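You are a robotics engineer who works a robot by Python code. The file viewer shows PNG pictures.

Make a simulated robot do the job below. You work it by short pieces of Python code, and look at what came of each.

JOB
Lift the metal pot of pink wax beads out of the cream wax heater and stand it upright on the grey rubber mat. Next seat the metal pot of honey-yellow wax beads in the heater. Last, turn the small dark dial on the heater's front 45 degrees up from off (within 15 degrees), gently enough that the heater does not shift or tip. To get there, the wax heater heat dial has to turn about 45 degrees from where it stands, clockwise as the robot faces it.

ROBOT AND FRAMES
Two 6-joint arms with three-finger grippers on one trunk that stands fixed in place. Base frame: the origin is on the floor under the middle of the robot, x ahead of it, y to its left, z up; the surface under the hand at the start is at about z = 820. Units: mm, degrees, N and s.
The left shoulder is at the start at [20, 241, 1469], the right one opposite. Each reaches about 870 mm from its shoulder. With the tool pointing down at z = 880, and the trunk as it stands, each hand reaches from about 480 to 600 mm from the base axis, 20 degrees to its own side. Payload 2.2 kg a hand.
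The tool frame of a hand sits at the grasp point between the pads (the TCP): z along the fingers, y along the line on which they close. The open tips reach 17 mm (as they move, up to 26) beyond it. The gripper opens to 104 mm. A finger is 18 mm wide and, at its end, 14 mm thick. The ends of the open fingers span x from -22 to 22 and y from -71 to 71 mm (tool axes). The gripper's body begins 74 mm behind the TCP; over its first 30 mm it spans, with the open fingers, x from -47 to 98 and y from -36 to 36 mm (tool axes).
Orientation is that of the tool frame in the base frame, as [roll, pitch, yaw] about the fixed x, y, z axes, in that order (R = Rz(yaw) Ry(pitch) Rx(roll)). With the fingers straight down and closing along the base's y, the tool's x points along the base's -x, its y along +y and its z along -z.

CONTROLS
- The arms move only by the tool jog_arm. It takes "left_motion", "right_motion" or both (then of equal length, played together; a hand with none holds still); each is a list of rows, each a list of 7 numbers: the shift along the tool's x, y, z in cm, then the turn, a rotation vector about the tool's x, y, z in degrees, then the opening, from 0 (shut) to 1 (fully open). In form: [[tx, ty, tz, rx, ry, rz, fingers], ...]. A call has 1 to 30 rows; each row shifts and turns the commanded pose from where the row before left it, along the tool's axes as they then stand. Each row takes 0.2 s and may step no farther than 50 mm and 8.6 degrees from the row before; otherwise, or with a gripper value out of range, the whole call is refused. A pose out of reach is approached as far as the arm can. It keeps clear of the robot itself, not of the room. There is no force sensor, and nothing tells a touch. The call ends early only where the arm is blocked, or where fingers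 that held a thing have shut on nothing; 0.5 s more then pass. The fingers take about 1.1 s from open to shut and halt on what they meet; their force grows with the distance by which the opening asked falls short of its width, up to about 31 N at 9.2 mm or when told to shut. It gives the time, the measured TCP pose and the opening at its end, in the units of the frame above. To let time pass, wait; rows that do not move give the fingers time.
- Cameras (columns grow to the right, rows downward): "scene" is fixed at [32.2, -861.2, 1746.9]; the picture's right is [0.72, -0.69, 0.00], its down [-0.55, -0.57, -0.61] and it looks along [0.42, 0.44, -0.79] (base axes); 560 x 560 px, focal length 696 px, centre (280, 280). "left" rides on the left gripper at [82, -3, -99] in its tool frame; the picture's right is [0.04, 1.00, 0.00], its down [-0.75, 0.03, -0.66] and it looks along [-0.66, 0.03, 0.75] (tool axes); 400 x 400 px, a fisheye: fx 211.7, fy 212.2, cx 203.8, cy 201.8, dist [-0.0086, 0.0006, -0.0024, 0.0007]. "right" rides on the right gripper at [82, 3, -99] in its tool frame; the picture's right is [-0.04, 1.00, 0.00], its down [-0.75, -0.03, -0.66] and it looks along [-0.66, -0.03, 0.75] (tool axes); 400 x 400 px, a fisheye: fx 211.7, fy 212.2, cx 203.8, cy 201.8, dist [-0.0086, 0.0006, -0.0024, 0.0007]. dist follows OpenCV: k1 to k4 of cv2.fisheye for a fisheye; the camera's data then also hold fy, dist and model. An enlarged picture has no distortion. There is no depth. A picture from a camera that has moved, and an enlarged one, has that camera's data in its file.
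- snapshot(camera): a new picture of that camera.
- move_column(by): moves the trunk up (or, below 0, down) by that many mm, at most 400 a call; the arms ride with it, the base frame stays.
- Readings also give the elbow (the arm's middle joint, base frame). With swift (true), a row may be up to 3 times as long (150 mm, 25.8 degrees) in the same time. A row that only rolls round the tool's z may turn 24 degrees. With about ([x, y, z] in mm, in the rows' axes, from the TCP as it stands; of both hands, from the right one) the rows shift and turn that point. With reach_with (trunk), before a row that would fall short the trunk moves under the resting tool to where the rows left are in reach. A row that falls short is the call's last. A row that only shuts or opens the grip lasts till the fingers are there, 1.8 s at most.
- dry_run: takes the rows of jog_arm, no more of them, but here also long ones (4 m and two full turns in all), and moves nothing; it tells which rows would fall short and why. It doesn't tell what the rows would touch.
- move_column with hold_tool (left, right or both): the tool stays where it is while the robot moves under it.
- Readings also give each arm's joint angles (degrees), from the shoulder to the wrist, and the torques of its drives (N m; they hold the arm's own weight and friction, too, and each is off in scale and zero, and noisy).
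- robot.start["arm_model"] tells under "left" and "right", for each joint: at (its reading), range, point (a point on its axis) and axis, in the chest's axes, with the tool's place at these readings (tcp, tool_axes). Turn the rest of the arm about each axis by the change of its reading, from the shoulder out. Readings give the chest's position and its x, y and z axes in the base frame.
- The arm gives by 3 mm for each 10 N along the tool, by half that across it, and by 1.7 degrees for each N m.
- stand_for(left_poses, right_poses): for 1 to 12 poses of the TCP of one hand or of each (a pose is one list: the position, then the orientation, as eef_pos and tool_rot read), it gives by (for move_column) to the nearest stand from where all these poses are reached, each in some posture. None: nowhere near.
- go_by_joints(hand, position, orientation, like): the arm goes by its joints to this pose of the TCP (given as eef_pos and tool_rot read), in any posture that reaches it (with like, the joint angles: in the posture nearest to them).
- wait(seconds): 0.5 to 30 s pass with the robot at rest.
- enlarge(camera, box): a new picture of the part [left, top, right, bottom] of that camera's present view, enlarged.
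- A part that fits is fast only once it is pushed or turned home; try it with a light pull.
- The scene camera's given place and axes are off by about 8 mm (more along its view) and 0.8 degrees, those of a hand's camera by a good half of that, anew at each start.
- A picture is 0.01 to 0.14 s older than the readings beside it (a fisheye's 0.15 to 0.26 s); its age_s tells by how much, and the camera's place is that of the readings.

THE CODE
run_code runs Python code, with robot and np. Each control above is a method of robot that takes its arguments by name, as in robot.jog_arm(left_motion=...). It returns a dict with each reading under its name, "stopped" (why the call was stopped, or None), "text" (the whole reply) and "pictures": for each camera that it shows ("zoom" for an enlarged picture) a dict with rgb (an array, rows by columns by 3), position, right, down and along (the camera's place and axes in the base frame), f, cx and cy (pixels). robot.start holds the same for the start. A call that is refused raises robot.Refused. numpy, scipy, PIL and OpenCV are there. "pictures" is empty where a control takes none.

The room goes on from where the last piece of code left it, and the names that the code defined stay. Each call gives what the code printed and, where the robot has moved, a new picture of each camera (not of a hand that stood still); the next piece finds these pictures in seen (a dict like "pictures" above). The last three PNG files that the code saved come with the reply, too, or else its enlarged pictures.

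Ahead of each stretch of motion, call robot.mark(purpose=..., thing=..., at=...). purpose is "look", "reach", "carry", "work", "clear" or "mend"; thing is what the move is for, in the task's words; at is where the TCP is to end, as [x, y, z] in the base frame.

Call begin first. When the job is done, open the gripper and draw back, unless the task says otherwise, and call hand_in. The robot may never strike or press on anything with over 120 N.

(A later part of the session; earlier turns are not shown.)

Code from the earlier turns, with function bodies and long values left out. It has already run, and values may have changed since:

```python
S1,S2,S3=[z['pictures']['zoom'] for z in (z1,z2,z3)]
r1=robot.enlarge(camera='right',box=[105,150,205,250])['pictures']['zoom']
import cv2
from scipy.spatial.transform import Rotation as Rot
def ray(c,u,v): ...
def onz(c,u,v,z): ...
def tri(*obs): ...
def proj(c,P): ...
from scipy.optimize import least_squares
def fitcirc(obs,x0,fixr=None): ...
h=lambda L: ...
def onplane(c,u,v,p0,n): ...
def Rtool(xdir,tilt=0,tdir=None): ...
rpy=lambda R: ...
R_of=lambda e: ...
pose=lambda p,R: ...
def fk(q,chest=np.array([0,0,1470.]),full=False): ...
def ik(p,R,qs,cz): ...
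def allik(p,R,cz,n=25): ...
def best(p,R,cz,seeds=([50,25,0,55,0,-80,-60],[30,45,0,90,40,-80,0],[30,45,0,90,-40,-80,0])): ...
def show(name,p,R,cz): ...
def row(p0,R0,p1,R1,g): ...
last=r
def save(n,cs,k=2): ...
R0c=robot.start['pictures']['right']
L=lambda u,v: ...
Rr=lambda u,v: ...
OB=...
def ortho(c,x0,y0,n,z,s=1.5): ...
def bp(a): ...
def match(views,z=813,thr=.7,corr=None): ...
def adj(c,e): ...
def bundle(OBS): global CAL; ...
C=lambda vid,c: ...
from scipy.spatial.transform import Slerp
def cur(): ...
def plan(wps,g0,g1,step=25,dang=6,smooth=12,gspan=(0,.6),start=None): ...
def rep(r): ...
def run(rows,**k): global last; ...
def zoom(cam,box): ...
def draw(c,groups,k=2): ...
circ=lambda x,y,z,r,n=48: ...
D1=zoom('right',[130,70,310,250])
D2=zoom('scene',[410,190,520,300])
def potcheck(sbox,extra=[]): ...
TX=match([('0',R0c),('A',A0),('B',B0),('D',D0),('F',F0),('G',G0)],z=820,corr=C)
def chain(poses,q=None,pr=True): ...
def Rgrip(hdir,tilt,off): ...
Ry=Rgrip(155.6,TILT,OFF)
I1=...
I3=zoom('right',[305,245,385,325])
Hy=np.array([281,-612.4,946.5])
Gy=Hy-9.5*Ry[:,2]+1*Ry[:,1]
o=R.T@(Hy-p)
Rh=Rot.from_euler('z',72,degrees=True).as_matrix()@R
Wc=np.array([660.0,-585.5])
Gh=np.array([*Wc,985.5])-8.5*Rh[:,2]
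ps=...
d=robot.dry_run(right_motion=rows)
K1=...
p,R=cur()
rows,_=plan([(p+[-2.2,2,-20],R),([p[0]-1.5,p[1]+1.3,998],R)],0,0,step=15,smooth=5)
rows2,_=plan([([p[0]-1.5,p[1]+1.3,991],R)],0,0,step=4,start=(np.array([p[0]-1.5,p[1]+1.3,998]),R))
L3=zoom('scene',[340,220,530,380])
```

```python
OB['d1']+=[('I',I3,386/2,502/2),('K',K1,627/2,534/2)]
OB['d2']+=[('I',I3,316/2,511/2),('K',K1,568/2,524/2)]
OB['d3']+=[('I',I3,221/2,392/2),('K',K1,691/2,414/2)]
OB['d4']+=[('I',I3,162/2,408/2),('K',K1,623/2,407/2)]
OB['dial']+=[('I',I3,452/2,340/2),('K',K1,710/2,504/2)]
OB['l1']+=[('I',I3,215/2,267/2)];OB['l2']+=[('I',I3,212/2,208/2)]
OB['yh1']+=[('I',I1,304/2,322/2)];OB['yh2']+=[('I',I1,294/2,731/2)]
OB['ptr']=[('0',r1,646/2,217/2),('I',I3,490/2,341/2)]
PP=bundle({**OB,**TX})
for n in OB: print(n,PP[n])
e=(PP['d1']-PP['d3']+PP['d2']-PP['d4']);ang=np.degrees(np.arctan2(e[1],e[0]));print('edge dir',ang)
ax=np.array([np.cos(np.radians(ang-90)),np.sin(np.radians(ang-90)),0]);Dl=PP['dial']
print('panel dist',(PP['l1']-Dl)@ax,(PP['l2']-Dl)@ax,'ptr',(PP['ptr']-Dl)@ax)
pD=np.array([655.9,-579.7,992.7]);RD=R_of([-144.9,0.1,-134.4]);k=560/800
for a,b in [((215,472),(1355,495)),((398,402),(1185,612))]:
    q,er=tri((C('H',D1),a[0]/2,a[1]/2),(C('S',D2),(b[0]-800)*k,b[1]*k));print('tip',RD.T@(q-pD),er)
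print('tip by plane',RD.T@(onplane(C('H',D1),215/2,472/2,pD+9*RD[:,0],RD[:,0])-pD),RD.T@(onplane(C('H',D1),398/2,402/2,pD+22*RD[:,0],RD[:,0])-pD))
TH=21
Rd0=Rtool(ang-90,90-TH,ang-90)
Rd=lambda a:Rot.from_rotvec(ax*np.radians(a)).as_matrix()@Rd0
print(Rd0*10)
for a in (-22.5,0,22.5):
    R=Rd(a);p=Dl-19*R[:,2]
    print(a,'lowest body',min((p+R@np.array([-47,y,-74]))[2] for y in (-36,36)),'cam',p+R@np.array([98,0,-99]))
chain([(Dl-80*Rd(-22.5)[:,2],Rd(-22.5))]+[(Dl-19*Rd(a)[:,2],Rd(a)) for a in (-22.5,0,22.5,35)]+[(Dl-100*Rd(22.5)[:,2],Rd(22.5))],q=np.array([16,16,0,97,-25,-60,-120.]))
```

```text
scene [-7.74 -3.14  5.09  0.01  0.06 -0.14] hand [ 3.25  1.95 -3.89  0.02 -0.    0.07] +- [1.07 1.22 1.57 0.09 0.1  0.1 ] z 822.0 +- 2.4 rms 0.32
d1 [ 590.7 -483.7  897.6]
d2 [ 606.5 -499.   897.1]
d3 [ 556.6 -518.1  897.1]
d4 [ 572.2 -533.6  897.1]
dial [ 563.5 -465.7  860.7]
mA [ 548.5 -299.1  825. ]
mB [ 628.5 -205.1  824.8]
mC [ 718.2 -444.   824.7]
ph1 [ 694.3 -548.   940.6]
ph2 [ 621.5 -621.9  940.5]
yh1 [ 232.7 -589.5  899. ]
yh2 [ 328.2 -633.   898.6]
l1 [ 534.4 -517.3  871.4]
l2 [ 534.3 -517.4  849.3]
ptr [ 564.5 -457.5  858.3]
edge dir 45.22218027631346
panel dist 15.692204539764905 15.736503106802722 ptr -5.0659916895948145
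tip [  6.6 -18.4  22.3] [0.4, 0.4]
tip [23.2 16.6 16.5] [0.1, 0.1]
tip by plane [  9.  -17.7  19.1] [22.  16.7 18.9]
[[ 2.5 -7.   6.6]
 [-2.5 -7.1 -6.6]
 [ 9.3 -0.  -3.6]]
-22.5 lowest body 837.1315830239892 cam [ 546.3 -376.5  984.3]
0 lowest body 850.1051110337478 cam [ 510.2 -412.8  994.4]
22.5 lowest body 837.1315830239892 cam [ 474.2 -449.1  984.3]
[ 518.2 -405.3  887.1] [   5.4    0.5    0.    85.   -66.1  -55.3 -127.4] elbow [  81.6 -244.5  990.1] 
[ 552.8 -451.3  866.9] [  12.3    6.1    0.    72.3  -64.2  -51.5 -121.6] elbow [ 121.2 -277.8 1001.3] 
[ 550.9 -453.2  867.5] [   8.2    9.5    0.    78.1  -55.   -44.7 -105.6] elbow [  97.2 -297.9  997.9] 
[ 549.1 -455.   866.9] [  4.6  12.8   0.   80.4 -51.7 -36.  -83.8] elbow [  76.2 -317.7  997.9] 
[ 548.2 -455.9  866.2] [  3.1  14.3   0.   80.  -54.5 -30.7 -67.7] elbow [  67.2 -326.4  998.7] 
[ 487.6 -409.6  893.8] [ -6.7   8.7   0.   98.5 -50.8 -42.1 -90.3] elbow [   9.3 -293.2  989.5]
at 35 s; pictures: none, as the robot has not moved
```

```python
TH=23
Rd0=Rtool(ang-90,90-TH,ang-90)
Ra=Rd(-22.5)
p,R=cur();back=p-58*R[:,2]
Rmid=Slerp([0,1],Rot.from_matrix([R,Ra]))(.72).as_matrix()
pre=Dl-55*Ra[:,2]
rows,ps=plan([(back,R),([535,-438,965],Rmid),(pre,Ra)],.4,.4,step=28,dang=6.5,smooth=14)
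op=[[0,0,0,0,0,0,.4]]
d=robot.dry_run(right_motion=op+rows);print(d['text'],len(rows));chain(ps[1::2])
if 'short' not in d['text']:
    robot.mark(purpose='clear',thing='metal pot of honey-yellow wax beads',at=[float(v) for v in p])
    run(op)
    if last['right_opening']>33:
        robot.mark(purpose='reach',thing='wax heater heat dial',at=[float(v) for v in Dl-15*Ra[:,2]])
        run(rows)
        M0=robot.snapshot(camera='right')['pictures']['right']
        uv=proj(C('H',M0),Dl)[0]
        M1=zoom('right',[uv[0]-55,uv[1]-50,uv[0]+55,uv[1]+60]);M2=zoom('scene',[300,245,400,345])
        p,R=cur();print(R.T@(Dl-p))
        lat=np.cross([0,0,1],ax);up=np.array([0,0,1.])
        ring=lambda c,r:[c+r*(lat*np.cos(a)+up*np.sin(a)) for a in np.linspace(0,2*np.pi,24,endpoint=False)]
        gd=[(ring(Dl,13),(0,255,255))]
        save('a',[draw(C('H',M1),gd),draw(C('S',M2),gd,800/560)],1)
```

```text
every row is in reach 22
[ 645.4 -570.8 1016.9] [ 50.5  26.6   0.   51.8   2.4 -78.8 -63.6] elbow [ 277.5 -395.3 1154.3] 
[ 628.9 -551.8 1037.2] [ 46.4  26.1   0.   63.2   0.4 -86.5 -66.2] elbow [ 265.1 -392.5 1135.4] 
[ 613.3 -532.9 1025.5] [ 41.3  23.4   0.   70.2  -6.5 -88.7 -74.3] elbow [ 251.5 -377.6 1109.7] 
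[ 597.7 -514.  1013.4] [ 36.3  20.2   0.   76.3 -14.  -89.5 -83. ] elbow [ 235.5 -360.3 1085.1] 
[ 582.1 -495.1 1001.4] [ 31.3  16.8   0.   81.6 -21.8 -88.8 -92.3] elbow [ 216.7 -340.9 1062. ] 
[ 566.5 -476.2  989.3] [  26.2   13.2    0.    86.1  -29.7  -86.6 -101.6] elbow [ 194.6 -320.  1040.9] 
[ 550.9 -457.3  977.3] [  21.     9.5    0.    90.   -37.4  -82.9 -110.8] elbow [ 169.1 -298.3 1022.5] 
[ 536.8 -439.7  963.2] [  15.9    6.1    0.    92.5  -44.7  -77.5 -119.2] elbow [ 141.7 -277.7 1008. ] 
[ 534.4 -432.6  932.1] [  12.3    4.3    0.    89.1  -51.1  -68.8 -124. ] elbow [ 121.8 -267.  1000.4] 
[ 533.7 -427.1  898.5] [   9.8    3.3    0.    84.   -58.   -60.2 -126.9] elbow [ 107.  -261.3  996. ] 
[ 533.4 -424.2  880.5] [   8.7    3.     0.    80.8  -62.1  -55.8 -127.8] elbow [ 101.1 -259.7  994.5] 
stopped None t 35.3 pos [654.4, -581.4, 992.1] rot [-151.0, -2.0, -133.9] open 42.0 
 q [53.4, 26.2, 0.0, 42.3, 1.5, -72.0, -64.4] tau [22.36, 6.54, -0.64, 8.7, -0.37, 0.65, -0.14] chest [4.3, -0.3, 1329.9]
stopped None t 40.1 pos [532.6, -424.5, 882.0] rot [133.7, -57.9, -3.1] open 42.0 
 q [8.5, 3.3, 0.0, 81.8, -61.1, -56.3, -128.8] tau [12.42, 2.73, -0.78, 9.18, -1.22, 0.34, -0.2] chest [3.5, -0.2, 1328.5]
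[-0.5 -1.2 55.7]
at 40 s; pictures: scene, right, a.png
```

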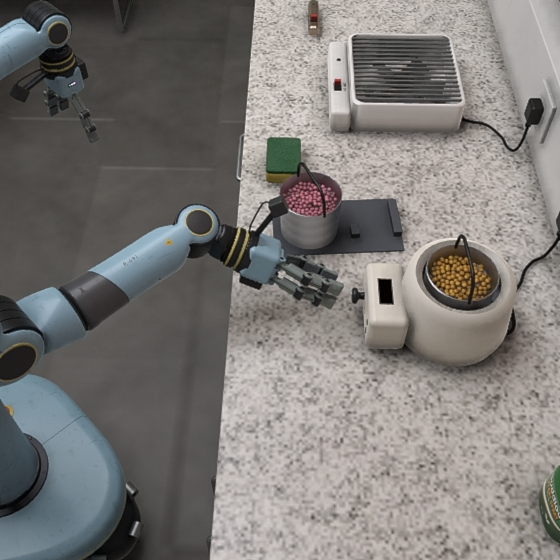

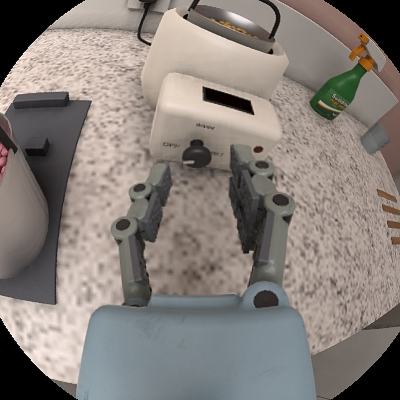

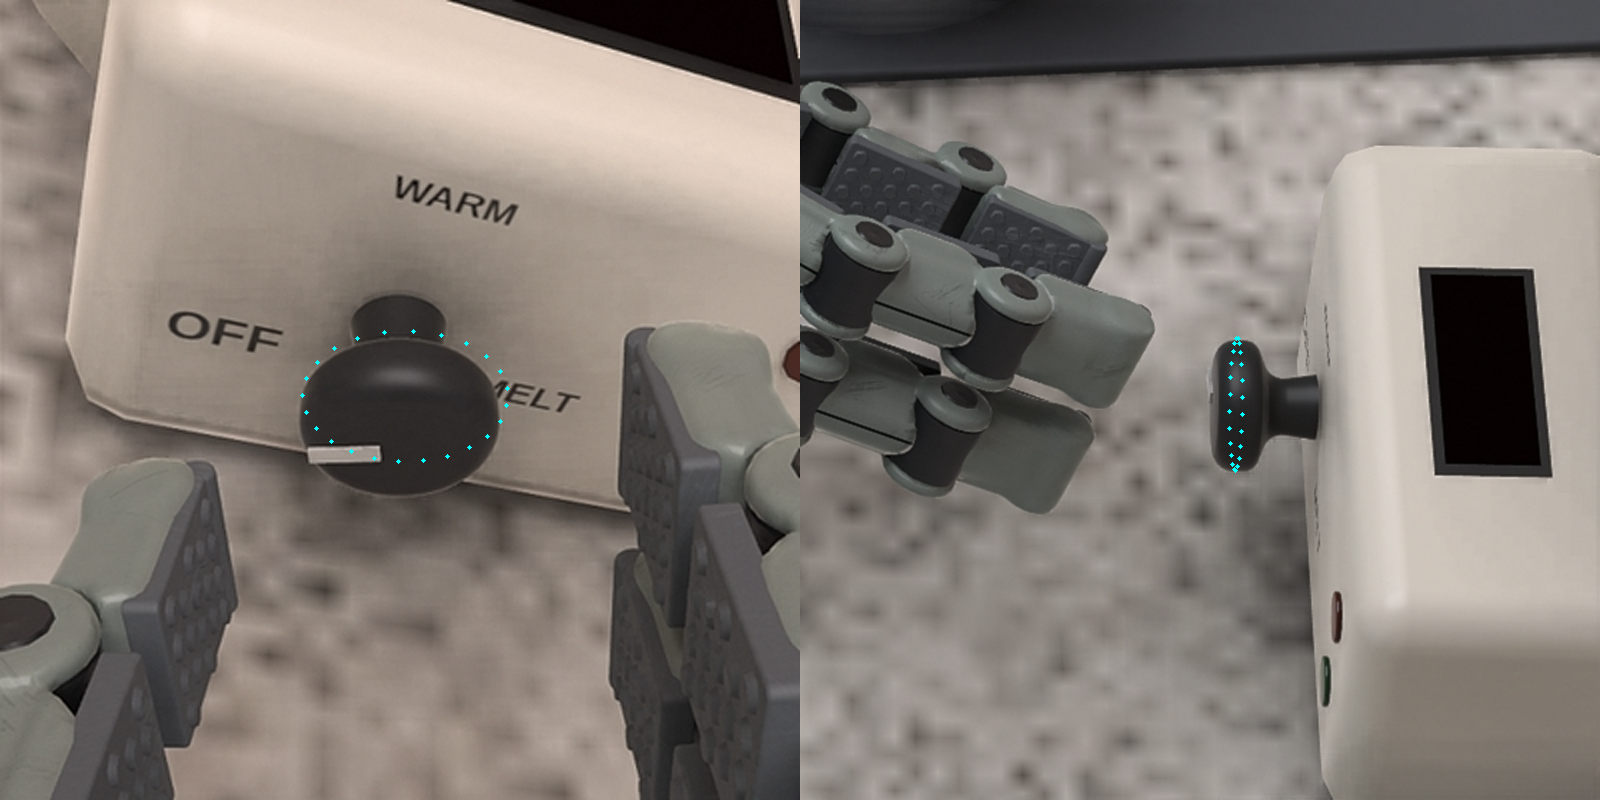

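```python
OB['dial'].append(('M',M1,400/2,416/2));OB['ptr'].append(('M',M1,344/2,455/2))
M3=zoom('right',[185,70,285,170]);M4=zoom('scene',[205,190,345,330])
cM1=C('H',M1);cM2=C('S',M2);p,R=cur()
q,er=tri((cM1,200,208),(cM2,(1237-800)*.7,406*.7));print('dial',q,er,R.T@(q-p))
for x,(u,v) in [(9,(213,465)),(-9,(238,605)),(22,(627,333)),(4,(619,492)),(-4,(615,553)),(-22,(611,662))]:
    print(R.T@(onplane(cM1,u/2,v/2,p+x*R[:,0],R[:,0])-p),R.T@(onplane(cM1,u/2,v/2,p+(-21 if abs(x)==9 else 21)*R[:,1],R[:,1])-p))
for a,b in [((213,465),(1107,246)),((690,321),(1153,315))]:
    t_,er=tri((cM1,a[0]/2,a[1]/2),(cM2,(b[0]-800)*.7,b[1]*.7));print('tip',R.T@(t_-p),er,'to panel',(PP['l1']-t_)@ax)
def ptrang(c,a,b,D=None):
    D=Dl if D is None else D
    A=onplane(c,*a,D-6*ax,ax);B=onplane(c,*b,D-6*ax,ax);v=B-A;w=B-D
    return np.degrees(np.arctan2(v@up,v@lat)),np.degrees(np.arctan2(w@up,w@lat))
print('pointer',ptrang(cM1,(381/2,455/2),(308/2,456/2),q))
save('a',[draw(M3,[]),draw(M4,[],800/560)],1)
```

```text
dial [ 563.7 -465.3  858.8] [0.8, 0.8] [-2.  -2.3 56.2]
[  9.  -20.6  25.4] [  8.  -21.   27.2]
[ -9.  -20.4  24.7] [-11.1 -21.   27.6]
[22.  22.8 25.8] [29.3 21.  10.7]
[ 4.  22.7 25. ] [12.7 21.  11.1]
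[-4.  22.6 25.2] [ 5.  21.  12.1]
[-22.   23.1  28.1] [-8.3 21.  11.1]
tip [ 11.5 -20.1  22.3] [0.6, 0.6] to panel 41.64757408722413
tip [25.2 28.3 22.2] [0.5, 0.5] to panel 36.19900558128508
pointer (np.float64(-20.43560340791146), np.float64(-27.11479269190818))
at 40 s; pictures: a.png
```

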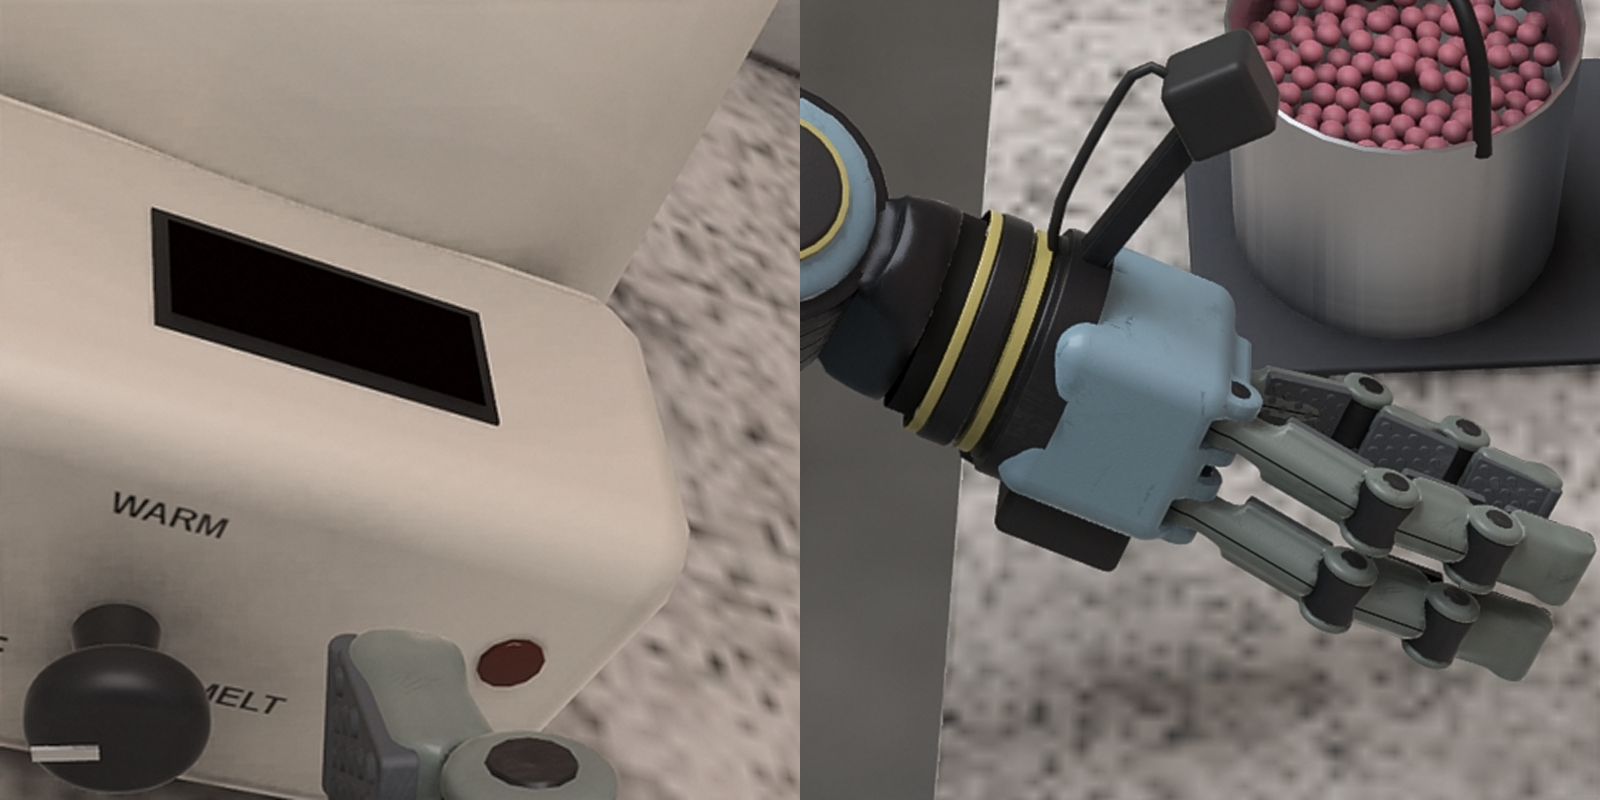

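```python
Ps=np.array(robot.start['right_eef_pos']);Rs_=R_of(robot.start['right_tool_rot'])
Mof=lambda c:np.stack([c['right'],c['down'],c['along']],1)
mt=Rs_.T@(R0c['position']-Ps);mR=Rs_.T@Mof(R0c);print(mt)
def toolof(c):
    R=Rot.from_matrix(Mof(c)@mR.T).as_matrix();return np.array(c['position'])-R@mt,R
print(robot.snapshot(camera='right')['text'])
for c,pts in [(M1,[(9,(213,465)),(-9,(238,605)),(22,(627,333)),(4,(619,492)),(-4,(615,553)),(-22,(611,662))]),(D1,[(9,(215,472)),(22,(398,402))])]:
    p,R=toolof(c);print('tool',p,rpy(R))
    for x,(u,v) in pts:
        print(R.T@(onplane(C('H',c),u/2,v/2,p+x*R[:,0],R[:,0])-p),R.T@(onplane(c,u/2,v/2,p+x*R[:,0],R[:,0])-p))
p,R=toolof(M1)
print('dial in tool',R.T@(q-p),R.T@(Dl-p),'hand only',R.T@(onplane(cM1,200,208,Dl,ax)-p),onplane(cM1,200,208,Dl,ax))
for a,b in [((213,465),(1107,246)),((690,321),(1153,315))]:
    t_,er=tri((cM1,a[0]/2,a[1]/2),(cM2,(b[0]-800)*.7,b[1]*.7));print('tip',R.T@(t_-p),er)
OB['d1'].append(('M',M3,155/2,325/2));OB['d2'].append(('M',M3,151/2,207/2));OB['d3'].append(('M',M3,499/2,425/2));OB['d4'].append(('M',M3,478/2,311/2))
PP=bundle({**OB,**TX});print(PP['dial'],CAL['M'])
```

```text
[ 80.4   4.6 -98. ]
taken
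tool [ 534.5 -422.8  885.1] [133.6 -58.   -2.9]
[  9.  -18.2  20.6] [  9.  -21.1  23.1]
[ -9.  -18.2  21.1] [ -9.  -21.2  23.9]
[22.  23.1 19.7] [22.  19.5 21.9]
[ 4.  23.1 20.6] [ 4.  19.6 23.3]
[-4.  23.1 21.2] [-4.  19.6 24. ]
[-22.   23.7  24.9] [-22.   20.2  27.9]
tool [ 656.5 -581.5  996.6] [-144.7   -0.1 -134.4]
[  9.  -13.7  19.9] [  9.  -16.7  22.3]
[22.  20.2 19.2] [22.  16.7 21.4]
dial in tool [-5.7 -1.1 57.5] [-4.2 -0.  57.1] hand only [-7.  -0.9 58.2] [ 563.3 -465.9  857.5]
tip [  7.8 -18.9  23.7] [0.6, 0.6]
tip [21.6 29.4 23.6] [0.5, 0.5]
scene [-8.21 -2.36  5.13 -0.01  0.08 -0.09] hand [ 3.96  0.87 -3.08  0.05 -0.03  0.1 ] +- [0.66 0.65 0.9  0.09 0.09 0.1 ] z 820.1 +- 1.2 rms 0.36
[ 563.3 -466.   859.3] [ 4.   0.8 -3.2  0.1 -0.   0.1]
at 40 s; pictures: none, as the robot has not moved
```

```python
mt=np.array([82,3,-99.]);Dl=PP['dial'];cM1=C('H',M1);cM2=C('S',M2)
p,R=toolof(M1);print('tool',p,rpy(R),cur()[0])
for x,(u,v) in [(9,(213,465)),(-9,(238,605)),(22,(627,333)),(4,(619,492)),(-4,(615,553))]:
    print(R.T@(onplane(cM1,u/2,v/2,p+x*R[:,0],R[:,0])-p))
q,er=tri((cM1,200,208),(cM2,(1237-800)*.7,406*.7));print('dial',q,er,R.T@(q-p),R.T@(Dl-p))
for a,b in [((213,465),(1107,246)),((690,321),(1153,315))]:
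    t_,er=tri((cM1,a[0]/2,a[1]/2),(cM2,(b[0]-800)*.7,b[1]*.7));print('tip',R.T@(t_-p),er)
print('pointer',ptrang(cM1,(381/2,455/2),(308/2,456/2),q))
TH=17;Rd0=Rtool(ang-90,90-TH,ang-90);DD=15
parts={'uptip':(22,25,22.5),'lowtip':(-22,33,22),'lowknuckle':(-24,40,-8),'thumbkn':(-11,-40,-8),'thumbkn2':(-11,-46,-35),'body+':(-32,36,-74),'body-':(-32,-36,-74),'box+':(-47,22,-88),'box-':(-47,-22,-88)}
for a in (-31,14,22):
    R=Rd(a);p=Dl-DD*R[:,2]
    print(a,{k:round(float((p+R@np.array(v))[2]-820.5),1) for k,v in parts.items()},'panel gap',(PP['l1']-p-R@np.array(parts['uptip']))@ax)
chain([(Dl-DD*Rd(a)[:,2],Rd(a)) for a in (-31,-10,14)])
```

```text
tool [ 533.1 -424.7  883.9] [133.6 -58.   -2.9] [ 532.6 -424.5  882. ]
[  9.  -19.8  24.3]
[ -9.  -19.7  24.1]
[22.  22.6 24. ]
[ 4.  22.5 24. ]
[-4.  22.5 24.3]
dial [ 563.3 -466.2  858.9] [0.0, 0.0] [-4.1 -1.8 57. ] [-3.8 -1.9 56.7]
tip [  9.5 -19.6  23.2] [0.1, 0.1]
tip [23.1 28.6 23.1] [0.3, 0.3]
pointer (np.float64(-20.372382935512263), np.float64(-20.97076051276285))
-31 {'uptip': 67.8, 'lowtip': 36.0, 'lowknuckle': 45.4, 'thumbkn': 14.9, 'thumbkn2': 18.6, 'body+': 53.4, 'body-': 16.3, 'box+': 37.4, 'box-': 14.7} panel gap 2.0691606094967945
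14 {'uptip': 51.0, 'lowtip': 8.4, 'lowknuckle': 13.3, 'thumbkn': 44.8, 'thumbkn2': 53.9, 'body+': 25.6, 'body-': 43.0, 'box+': 19.0, 'box-': 29.7} panel gap 2.069160609496792
22 {'uptip': 46.9, 'lowtip': 5.0, 'lowknuckle': 8.7, 'thumbkn': 50.2, 'thumbkn2': 59.8, 'body+': 21.0, 'body-': 48.0, 'box+': 16.8, 'box-': 33.2} panel gap 2.0691606094968678
[ 554.7 -454.3  863. ] [  13.4    5.5    0.    67.2  -74.   -50.4 -120.9] elbow [ 127.  -274.1 1001.7] 
[ 553.7 -455.3  863.6] [  10.2    7.8    0.    72.6  -66.4  -45.2 -106. ] elbow [ 108.  -287.9  997.9] 
[ 552.4 -456.6  863.5] [  6.9  10.6   0.   75.9 -62.5 -38.  -83.9] elbow [  88.6 -304.6  996.3]
at 40 s; pictures: none, as the robot has not moved
```

```python
Ra=Rd(-31);Ga=Dl-Ra@np.array([0,.8,17.5])
robot.mark(purpose='reach',thing='wax heater heat dial',at=[float(v) for v in Ga])
rows,_=plan([(Ga,Ra)],.4,.35,step=10,dang=3,start=toolof(M1))
run(rows)
def dialcheck():
    c0=robot.snapshot(camera='right')['pictures']['right'];uv=proj(C('H',c0),Dl)[0]
    c1=zoom('right',[uv[0]-60,uv[1]-65,uv[0]+60,uv[1]+55]);c2=zoom('scene',[310,245,410,345])
    p,R=toolof(c1);print('dial in tool',R.T@(Dl-p),'roll',np.degrees(Rot.from_matrix(R@Rd0.T).as_rotvec())@ax)
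    gd=[(ring(Dl,13),(0,255,255))]
    save('a',[draw(C('H',c1),gd),draw(C('S',c2),gd,800/560)],1);return c1,c2
N1,N2=dialcheck()
```

```text
stopped None t 41.6 pos [553.0, -451.6, 859.5] rot [116.0, -55.4, 14.6] open 37.1 
 q [12.9, 5.2, 0.0, 67.2, -74.8, -50.3, -119.9] tau [13.37, 3.62, -0.88, 9.25, -1.23, -0.03, -0.17] chest [3.7, -0.3, 1328.5]
dial in tool [ 2.5  4.  16.8] roll -30.800100745646084
at 42 s; pictures: scene, right, a.png
```

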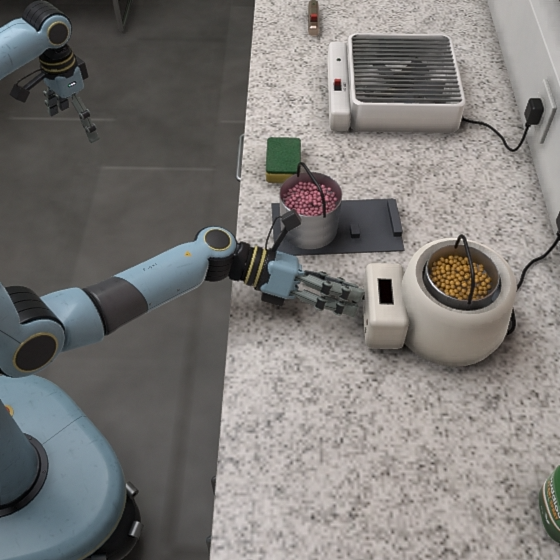

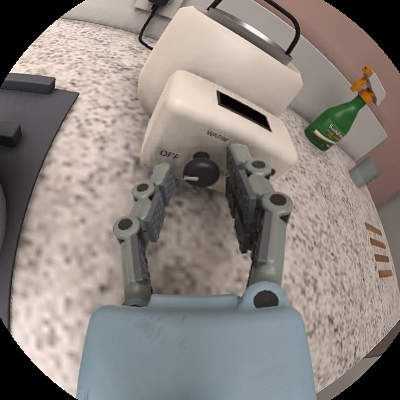

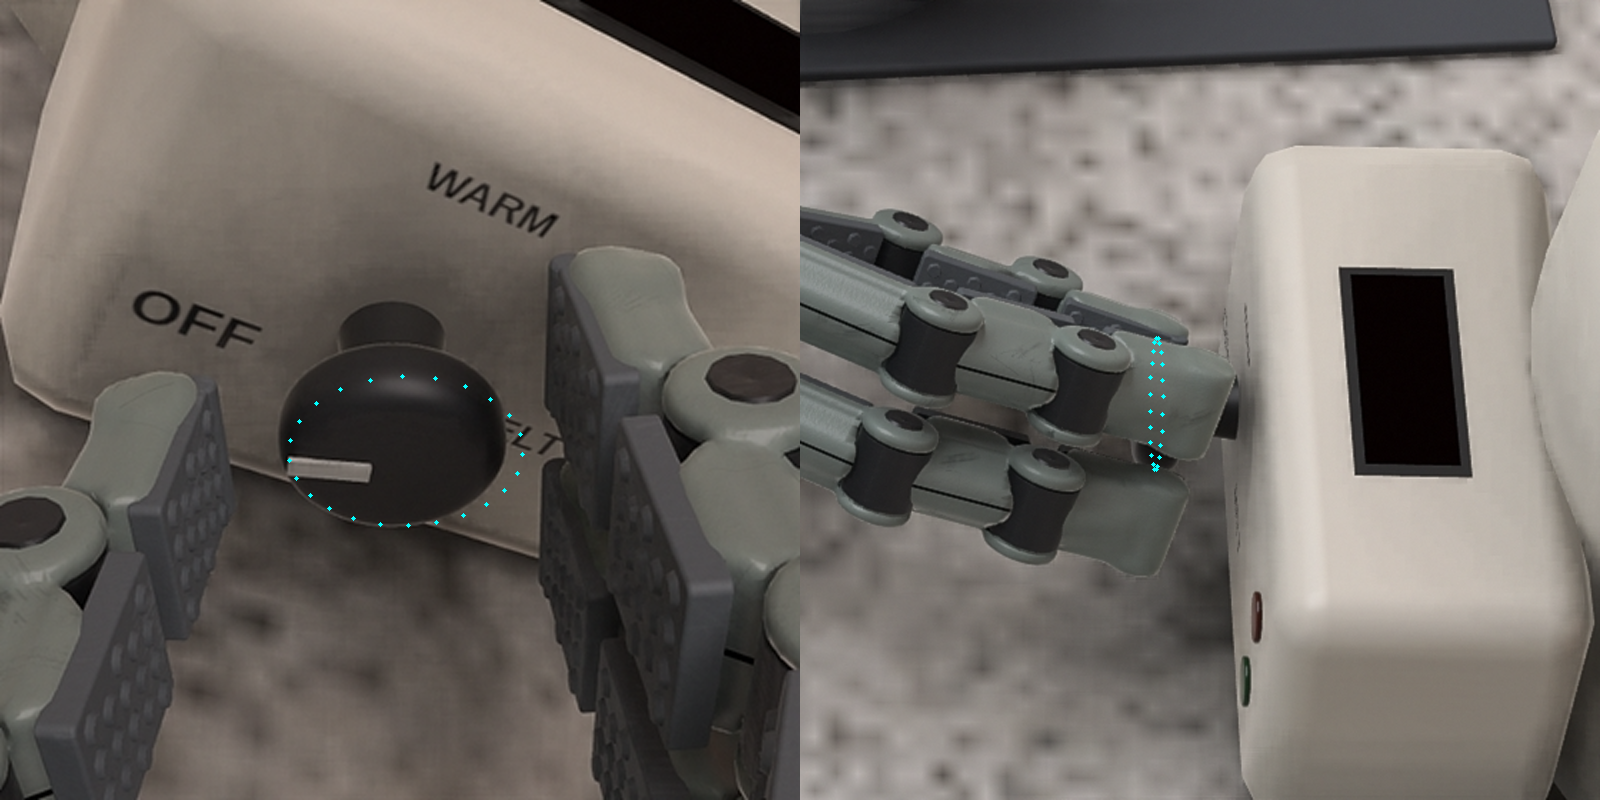

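```python
def angw(c,a,b): return np.arccos(ray(c,*a)[1]@ray(c,*b)[1])
dia=angw(cM1,(300/2,416/2),(500/2,416/2))*np.linalg.norm(Dl-cM1['position']);print('dia',dia)
cN1=C('H',N1);p,R=toolof(N1)
o,dv=ray(cN1,392/2,435/2);ds=dia/angw(cN1,(278.5/2,435/2),(505.5/2,435/2))
print('by size',R.T@(o+dv*ds-p),'by plane',R.T@(onplane(cN1,392/2,435/2,Dl,ax)-p))
q2,er=tri((cN1,392/2,435/2),(cM2,(1237-800)*.7,406*.7));print('tri',R.T@(q2-p),er)
for x,(u,v) in [(9,(216,380)),(-9,(234,500)),(22,(550,262)),(4,(547,408)),(-4,(544,465))]:
    print(R.T@(onplane(cN1,u/2,v/2,p+x*R[:,0],R[:,0])-p))
# camera shift from panel marks seen in both pictures
pm=[((190,327),(157,308)),((283,332),(262,327)),((396,177),(437,163)),((517,205),(558,213))]
Pw=[onplane(cM1,a[0]/2,a[1]/2,PP['l1'],ax) for a,b in pm]+[Dl,onplane(cM1,381/2,455/2,Dl-6*ax,ax),onplane(cM1,308/2,456/2,Dl-6*ax,ax)]
uvn=np.array([b for a,b in pm]+[(392,435),(371,473),(288,466)])/2
def fpn(t):
    c=dict(cN1);c['position']=cN1['position']+t;return (proj(c,np.array(Pw))-uvn).ravel()
s=least_squares(fpn,np.zeros(3));print('shift',s.x,s.fun,'dial in tool',R.T@(Dl-p-s.x))
print('pointer',ptrang(cN1,(371/2,473/2),(288/2,466/2)))
```

```text
dia 25.46548977375216
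by size [ 3.5  2.5 19.7] by plane [ 6.2  2.6 15.7]
tri [ 3.   2.8 18.1] [1.4, 1.4]
[  9.  -17.1  23.9]
[ -9.  -17.6  25.8]
[22.  19.9 23.1]
[ 4.  20.2 23.4]
[-4.  20.1 23.6]
shift [-2.9  0.6 -0.8] [-0.6  2.  -0.3  1.2 -3.4 -1.  -0.7 -1.2  2.  -1.7  1.9  0.4  1.2  0.5] dial in tool [ 4.6  3.  18.8]
pointer (np.float64(-19.976865163883613), np.float64(-2.409821501638477))
at 42 s; pictures: none, as the robot has not moved
```

```python
run([[.28,.13,.02,0,0,0,.31],[0,0,0,0,0,0,.31],[0,0,0,0,0,0,.18]])
O1,O2=dialcheck()
```

```text
stopped None t 42.7 pos [554.6, -452.5, 862.5] rot [116.0, -55.3, 14.6] open 25.8 
 q [12.9, 5.3, 0.0, 67.8, -74.2, -50.5, -120.8] tau [14.39, 3.17, -0.01, 8.73, -1.3, 0.34, -0.1] chest [3.2, -0.4, 1328.5]
dial in tool [-1.1  0.9 19.1] roll -30.856796058464024
at 43 s; pictures: scene, right, a.png
```

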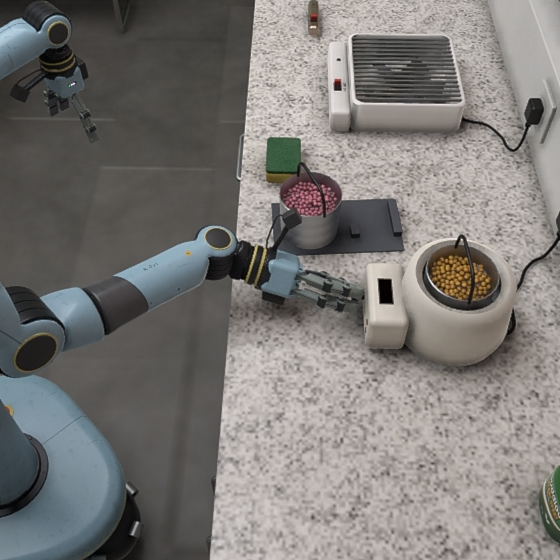

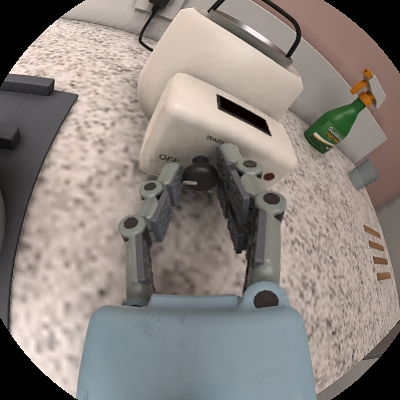

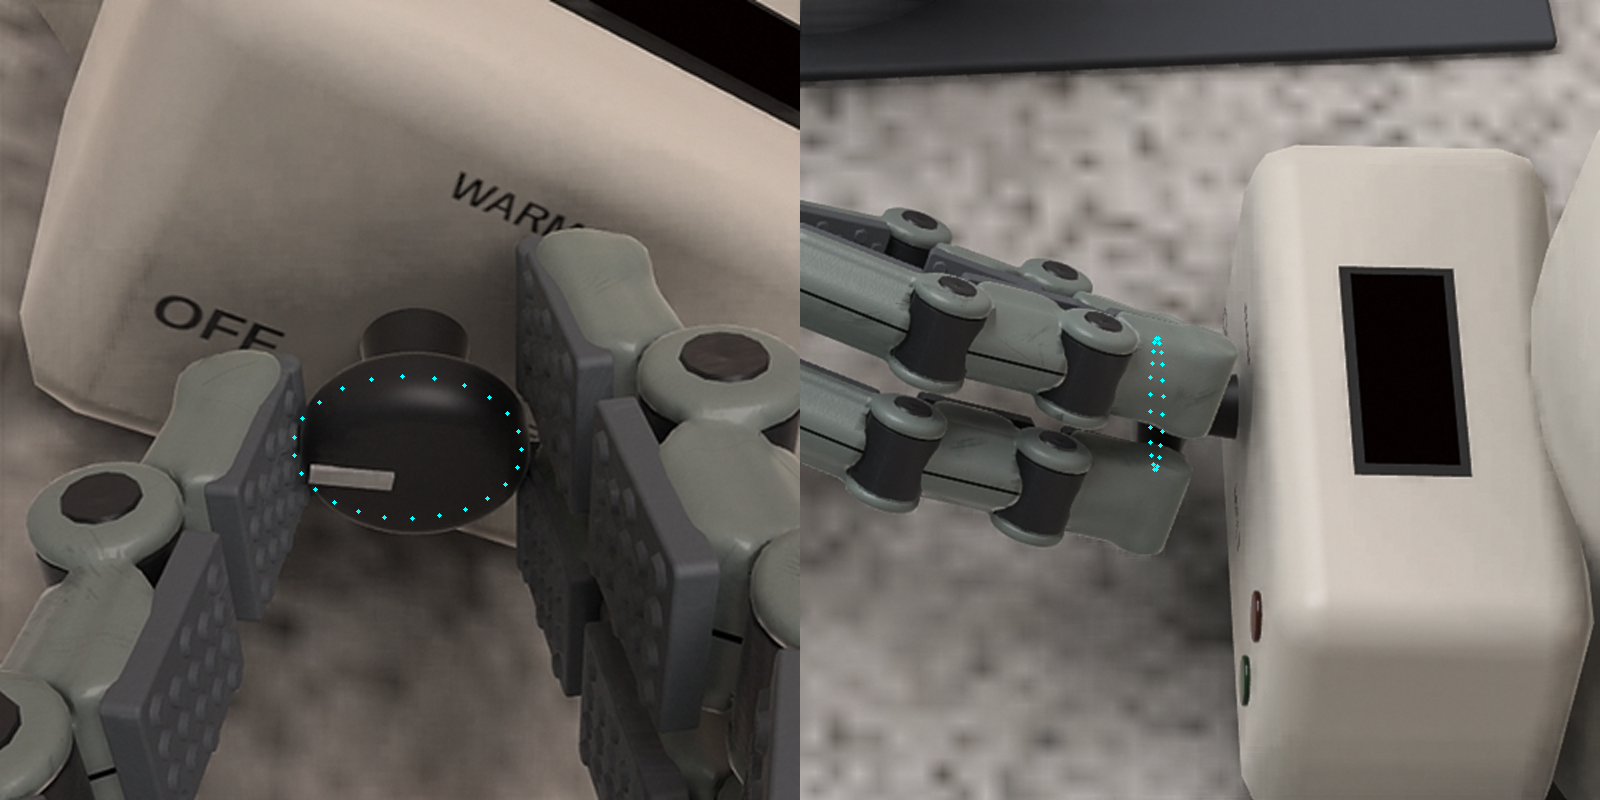

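```python
p,R=toolof(O1);at=R.T@ax;print(at*100)
robot.mark(purpose='work',thing='wax heater heat dial',at=[float(v) for v in Dl-18.7*Rd(14.5)[:,2]])
w=np.array([.4,.75,1,1,1,1,1,1,1,1,.75,.4]);w=w/w.sum()*45.5
run([[0,0,0]+[float(v) for v in at*a]+[.18] for a in w],about=[0,.5,18.7])
Q1,Q2=dialcheck()
```

```text
[28.9  0.2 95.7]
stopped None t 45.4 pos [550.1, -455.0, 863.8] rot [-138.7, -67.8, -84.1] open 25.8 
 q [6.3, 10.5, 0.0, 76.7, -62.4, -38.3, -83.7] tau [14.8, 5.32, -0.79, 11.01, -1.58, 0.89, -0.16] chest [3.5, -0.7, 1328.5]
dial in tool [-0.3  0.7 17.5] roll 14.606925256623597
at 45 s; pictures: scene, right, a.png
```

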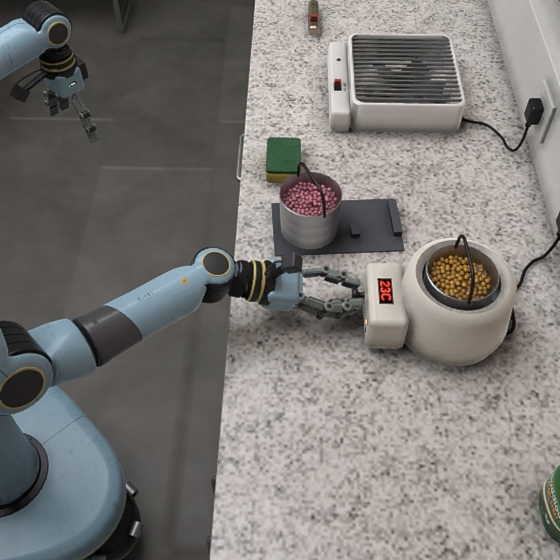

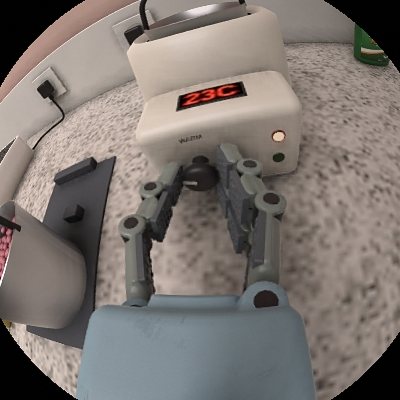

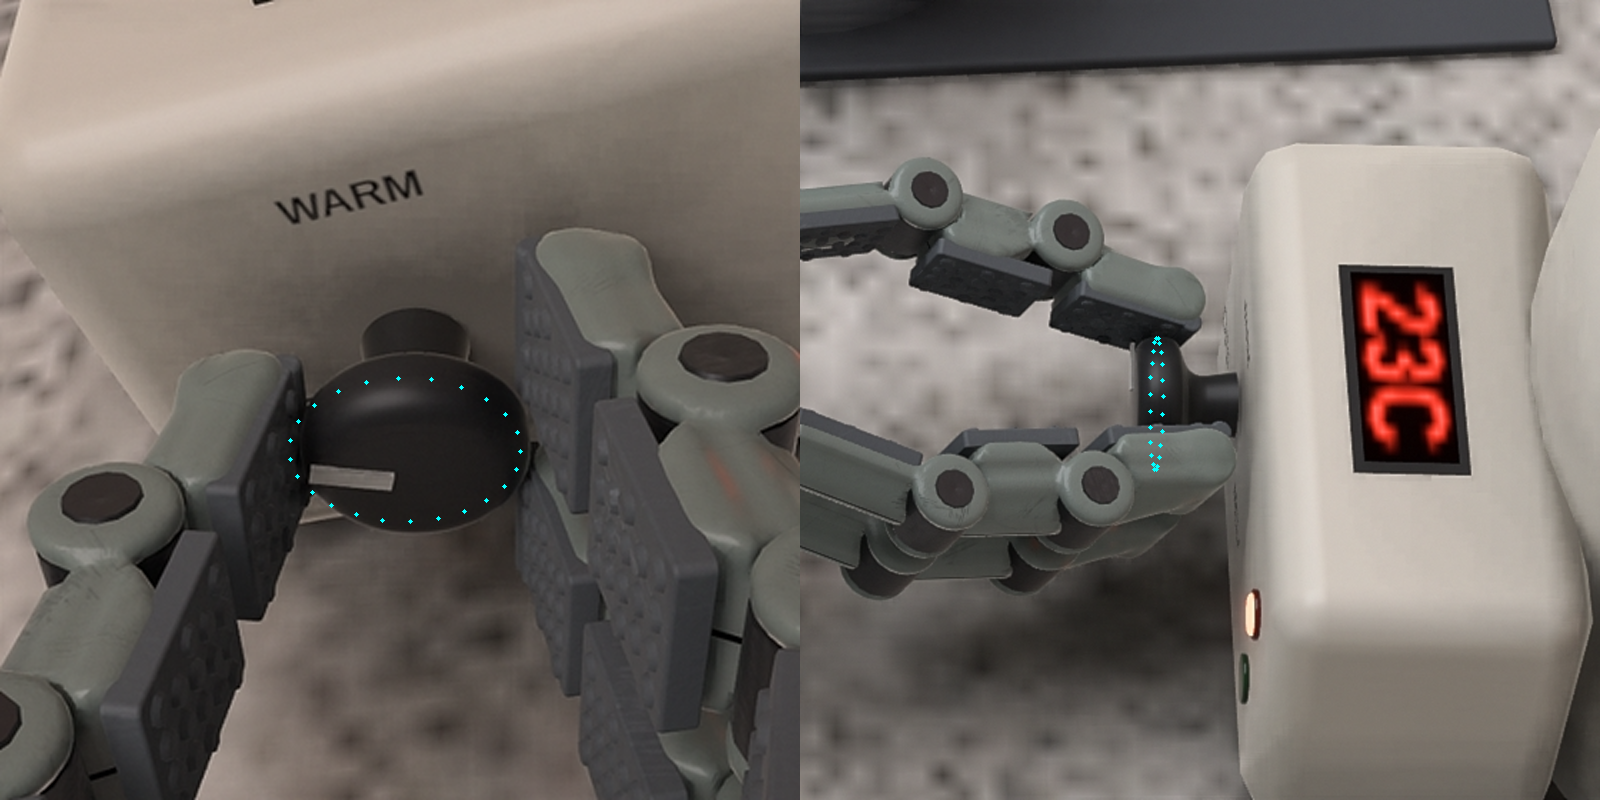

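```python
print('pointer',ptrang(C('H',Q1),(393/2,481/2),(310/2,474/2))[0])
p,R=toolof(Q1);end=p-95*ax+np.array([0,0,85])
rows,ps=plan([(p-35*R[:,2],R),(end,R)],.37,1,step=20,smooth=8,gspan=(.35,.8),start=(p,R))
op=[[0,0,0,0,0,0,.37]]
d=robot.dry_run(right_motion=op+rows);print(d['text'],len(rows));chain(ps[-1:])
if 'short' not in d['text']:
    robot.mark(purpose='clear',thing='wax heater heat dial',at=[float(v) for v in end])
    run(op)
    if last['right_opening']>33:
        run(rows)
        c0=robot.snapshot(camera='right')['pictures']['right'];uv=proj(C('H',c0),Dl)[0]
        T1=zoom('right',[uv[0]-35,uv[1]-38,uv[0]+35,uv[1]+32]);T2=zoom('scene',[340,220,530,380]);T3=zoom('scene',[250,125,410,285])
        save('a',[draw(T1,[]),draw(T3,[],800/560)],1);save('b',[S1,T2],1.4)
```

```text
pointer 26.194182882341032
every row is in reach 9
[ 483.6 -387.8  949.7] [  -6.1    2.9    0.   107.   -54.5  -48.7 -104.9] elbow [  11.5 -259.   984.5] 
stopped None t 46.2 pos [551.2, -453.6, 864.1] rot [-137.7, -68.0, -85.1] open 38.8 
 q [6.3, 10.3, 0.0, 76.8, -63.3, -38.3, -83.0] tau [11.54, 4.77, -0.8, 8.62, -1.12, 0.25, -0.19] chest [3.6, -0.4, 1328.6]
stopped None t 48.3 pos [483.1, -386.6, 949.5] rot [-138.0, -68.0, -84.6] open 104.0 
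 q [-6.4, 2.8, 0.0, 107.2, -55.0, -48.5, -104.6] tau [7.59, 1.82, -0.83, 9.01, -1.15, 0.73, -0.1] chest [3.4, -0.1, 1328.5]
at 48 s; pictures: scene, right, a.png, b.png
```

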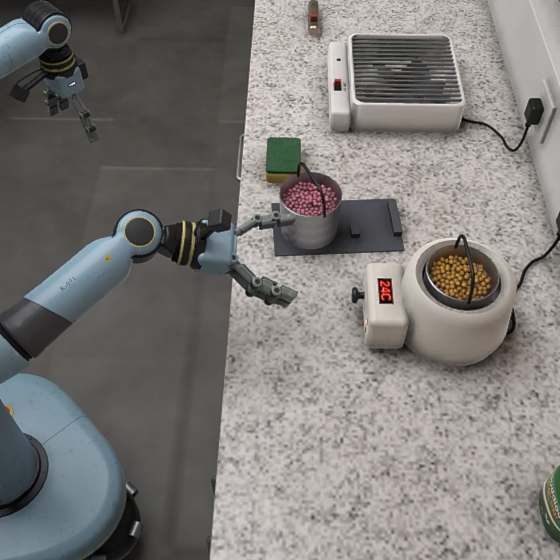

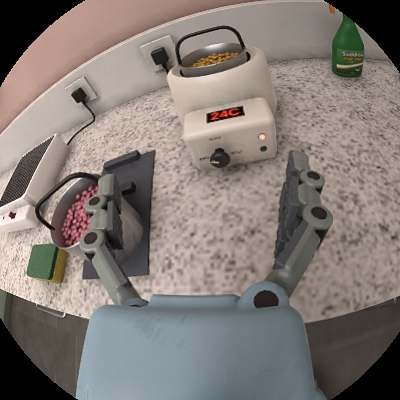

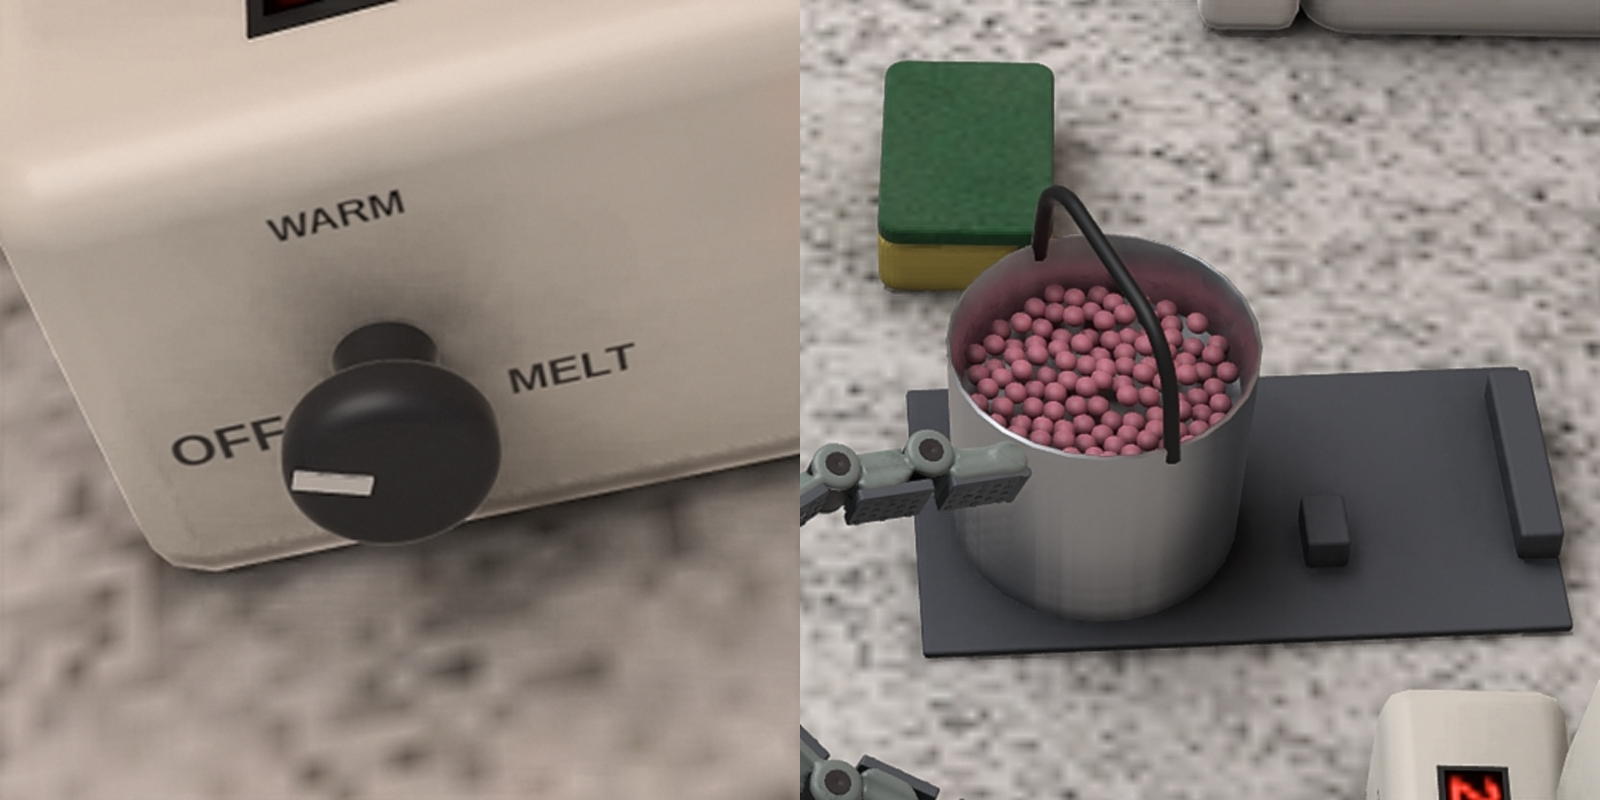

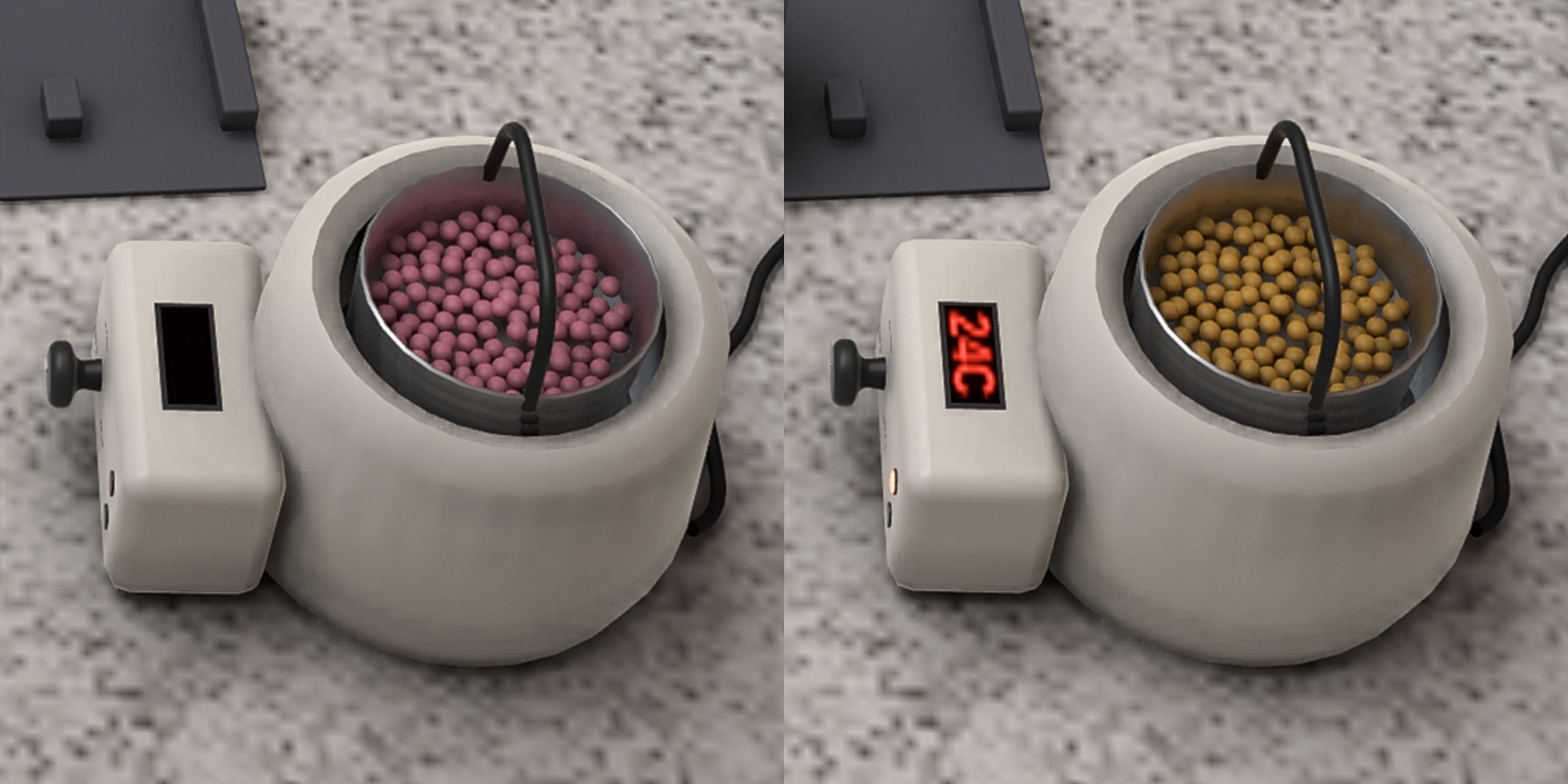

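```python
a=ptrang(C('H',T1),(373/2,486/2),(293/2,481/2))[0];print('pointer',a,'turned',a+20.3)
g=lambda c:cv2.cvtColor(c['rgb'],cv2.COLOR_RGB2GRAY).astype(np.float32)
for name,sl in [('box far edge',(slice(165,181),slice(100,170))),('box near edge',(slice(415,431),slice(95,170)))]:
    print(name,[int(np.argmax(np.abs(np.diff(g(c)[sl].mean(1))))) for c in (S1,T2)],'px at 0.53 mm/px')
```

```text
pointer 22.66467922319941 turned 42.96467922319941
box far edge [6, 5] px at 0.53 mm/px
box near edge [8, 7] px at 0.53 mm/px
at 48 s; pictures: none, as the robot has not moved
```

Request:
hand_in()

```text
Handed in.
```

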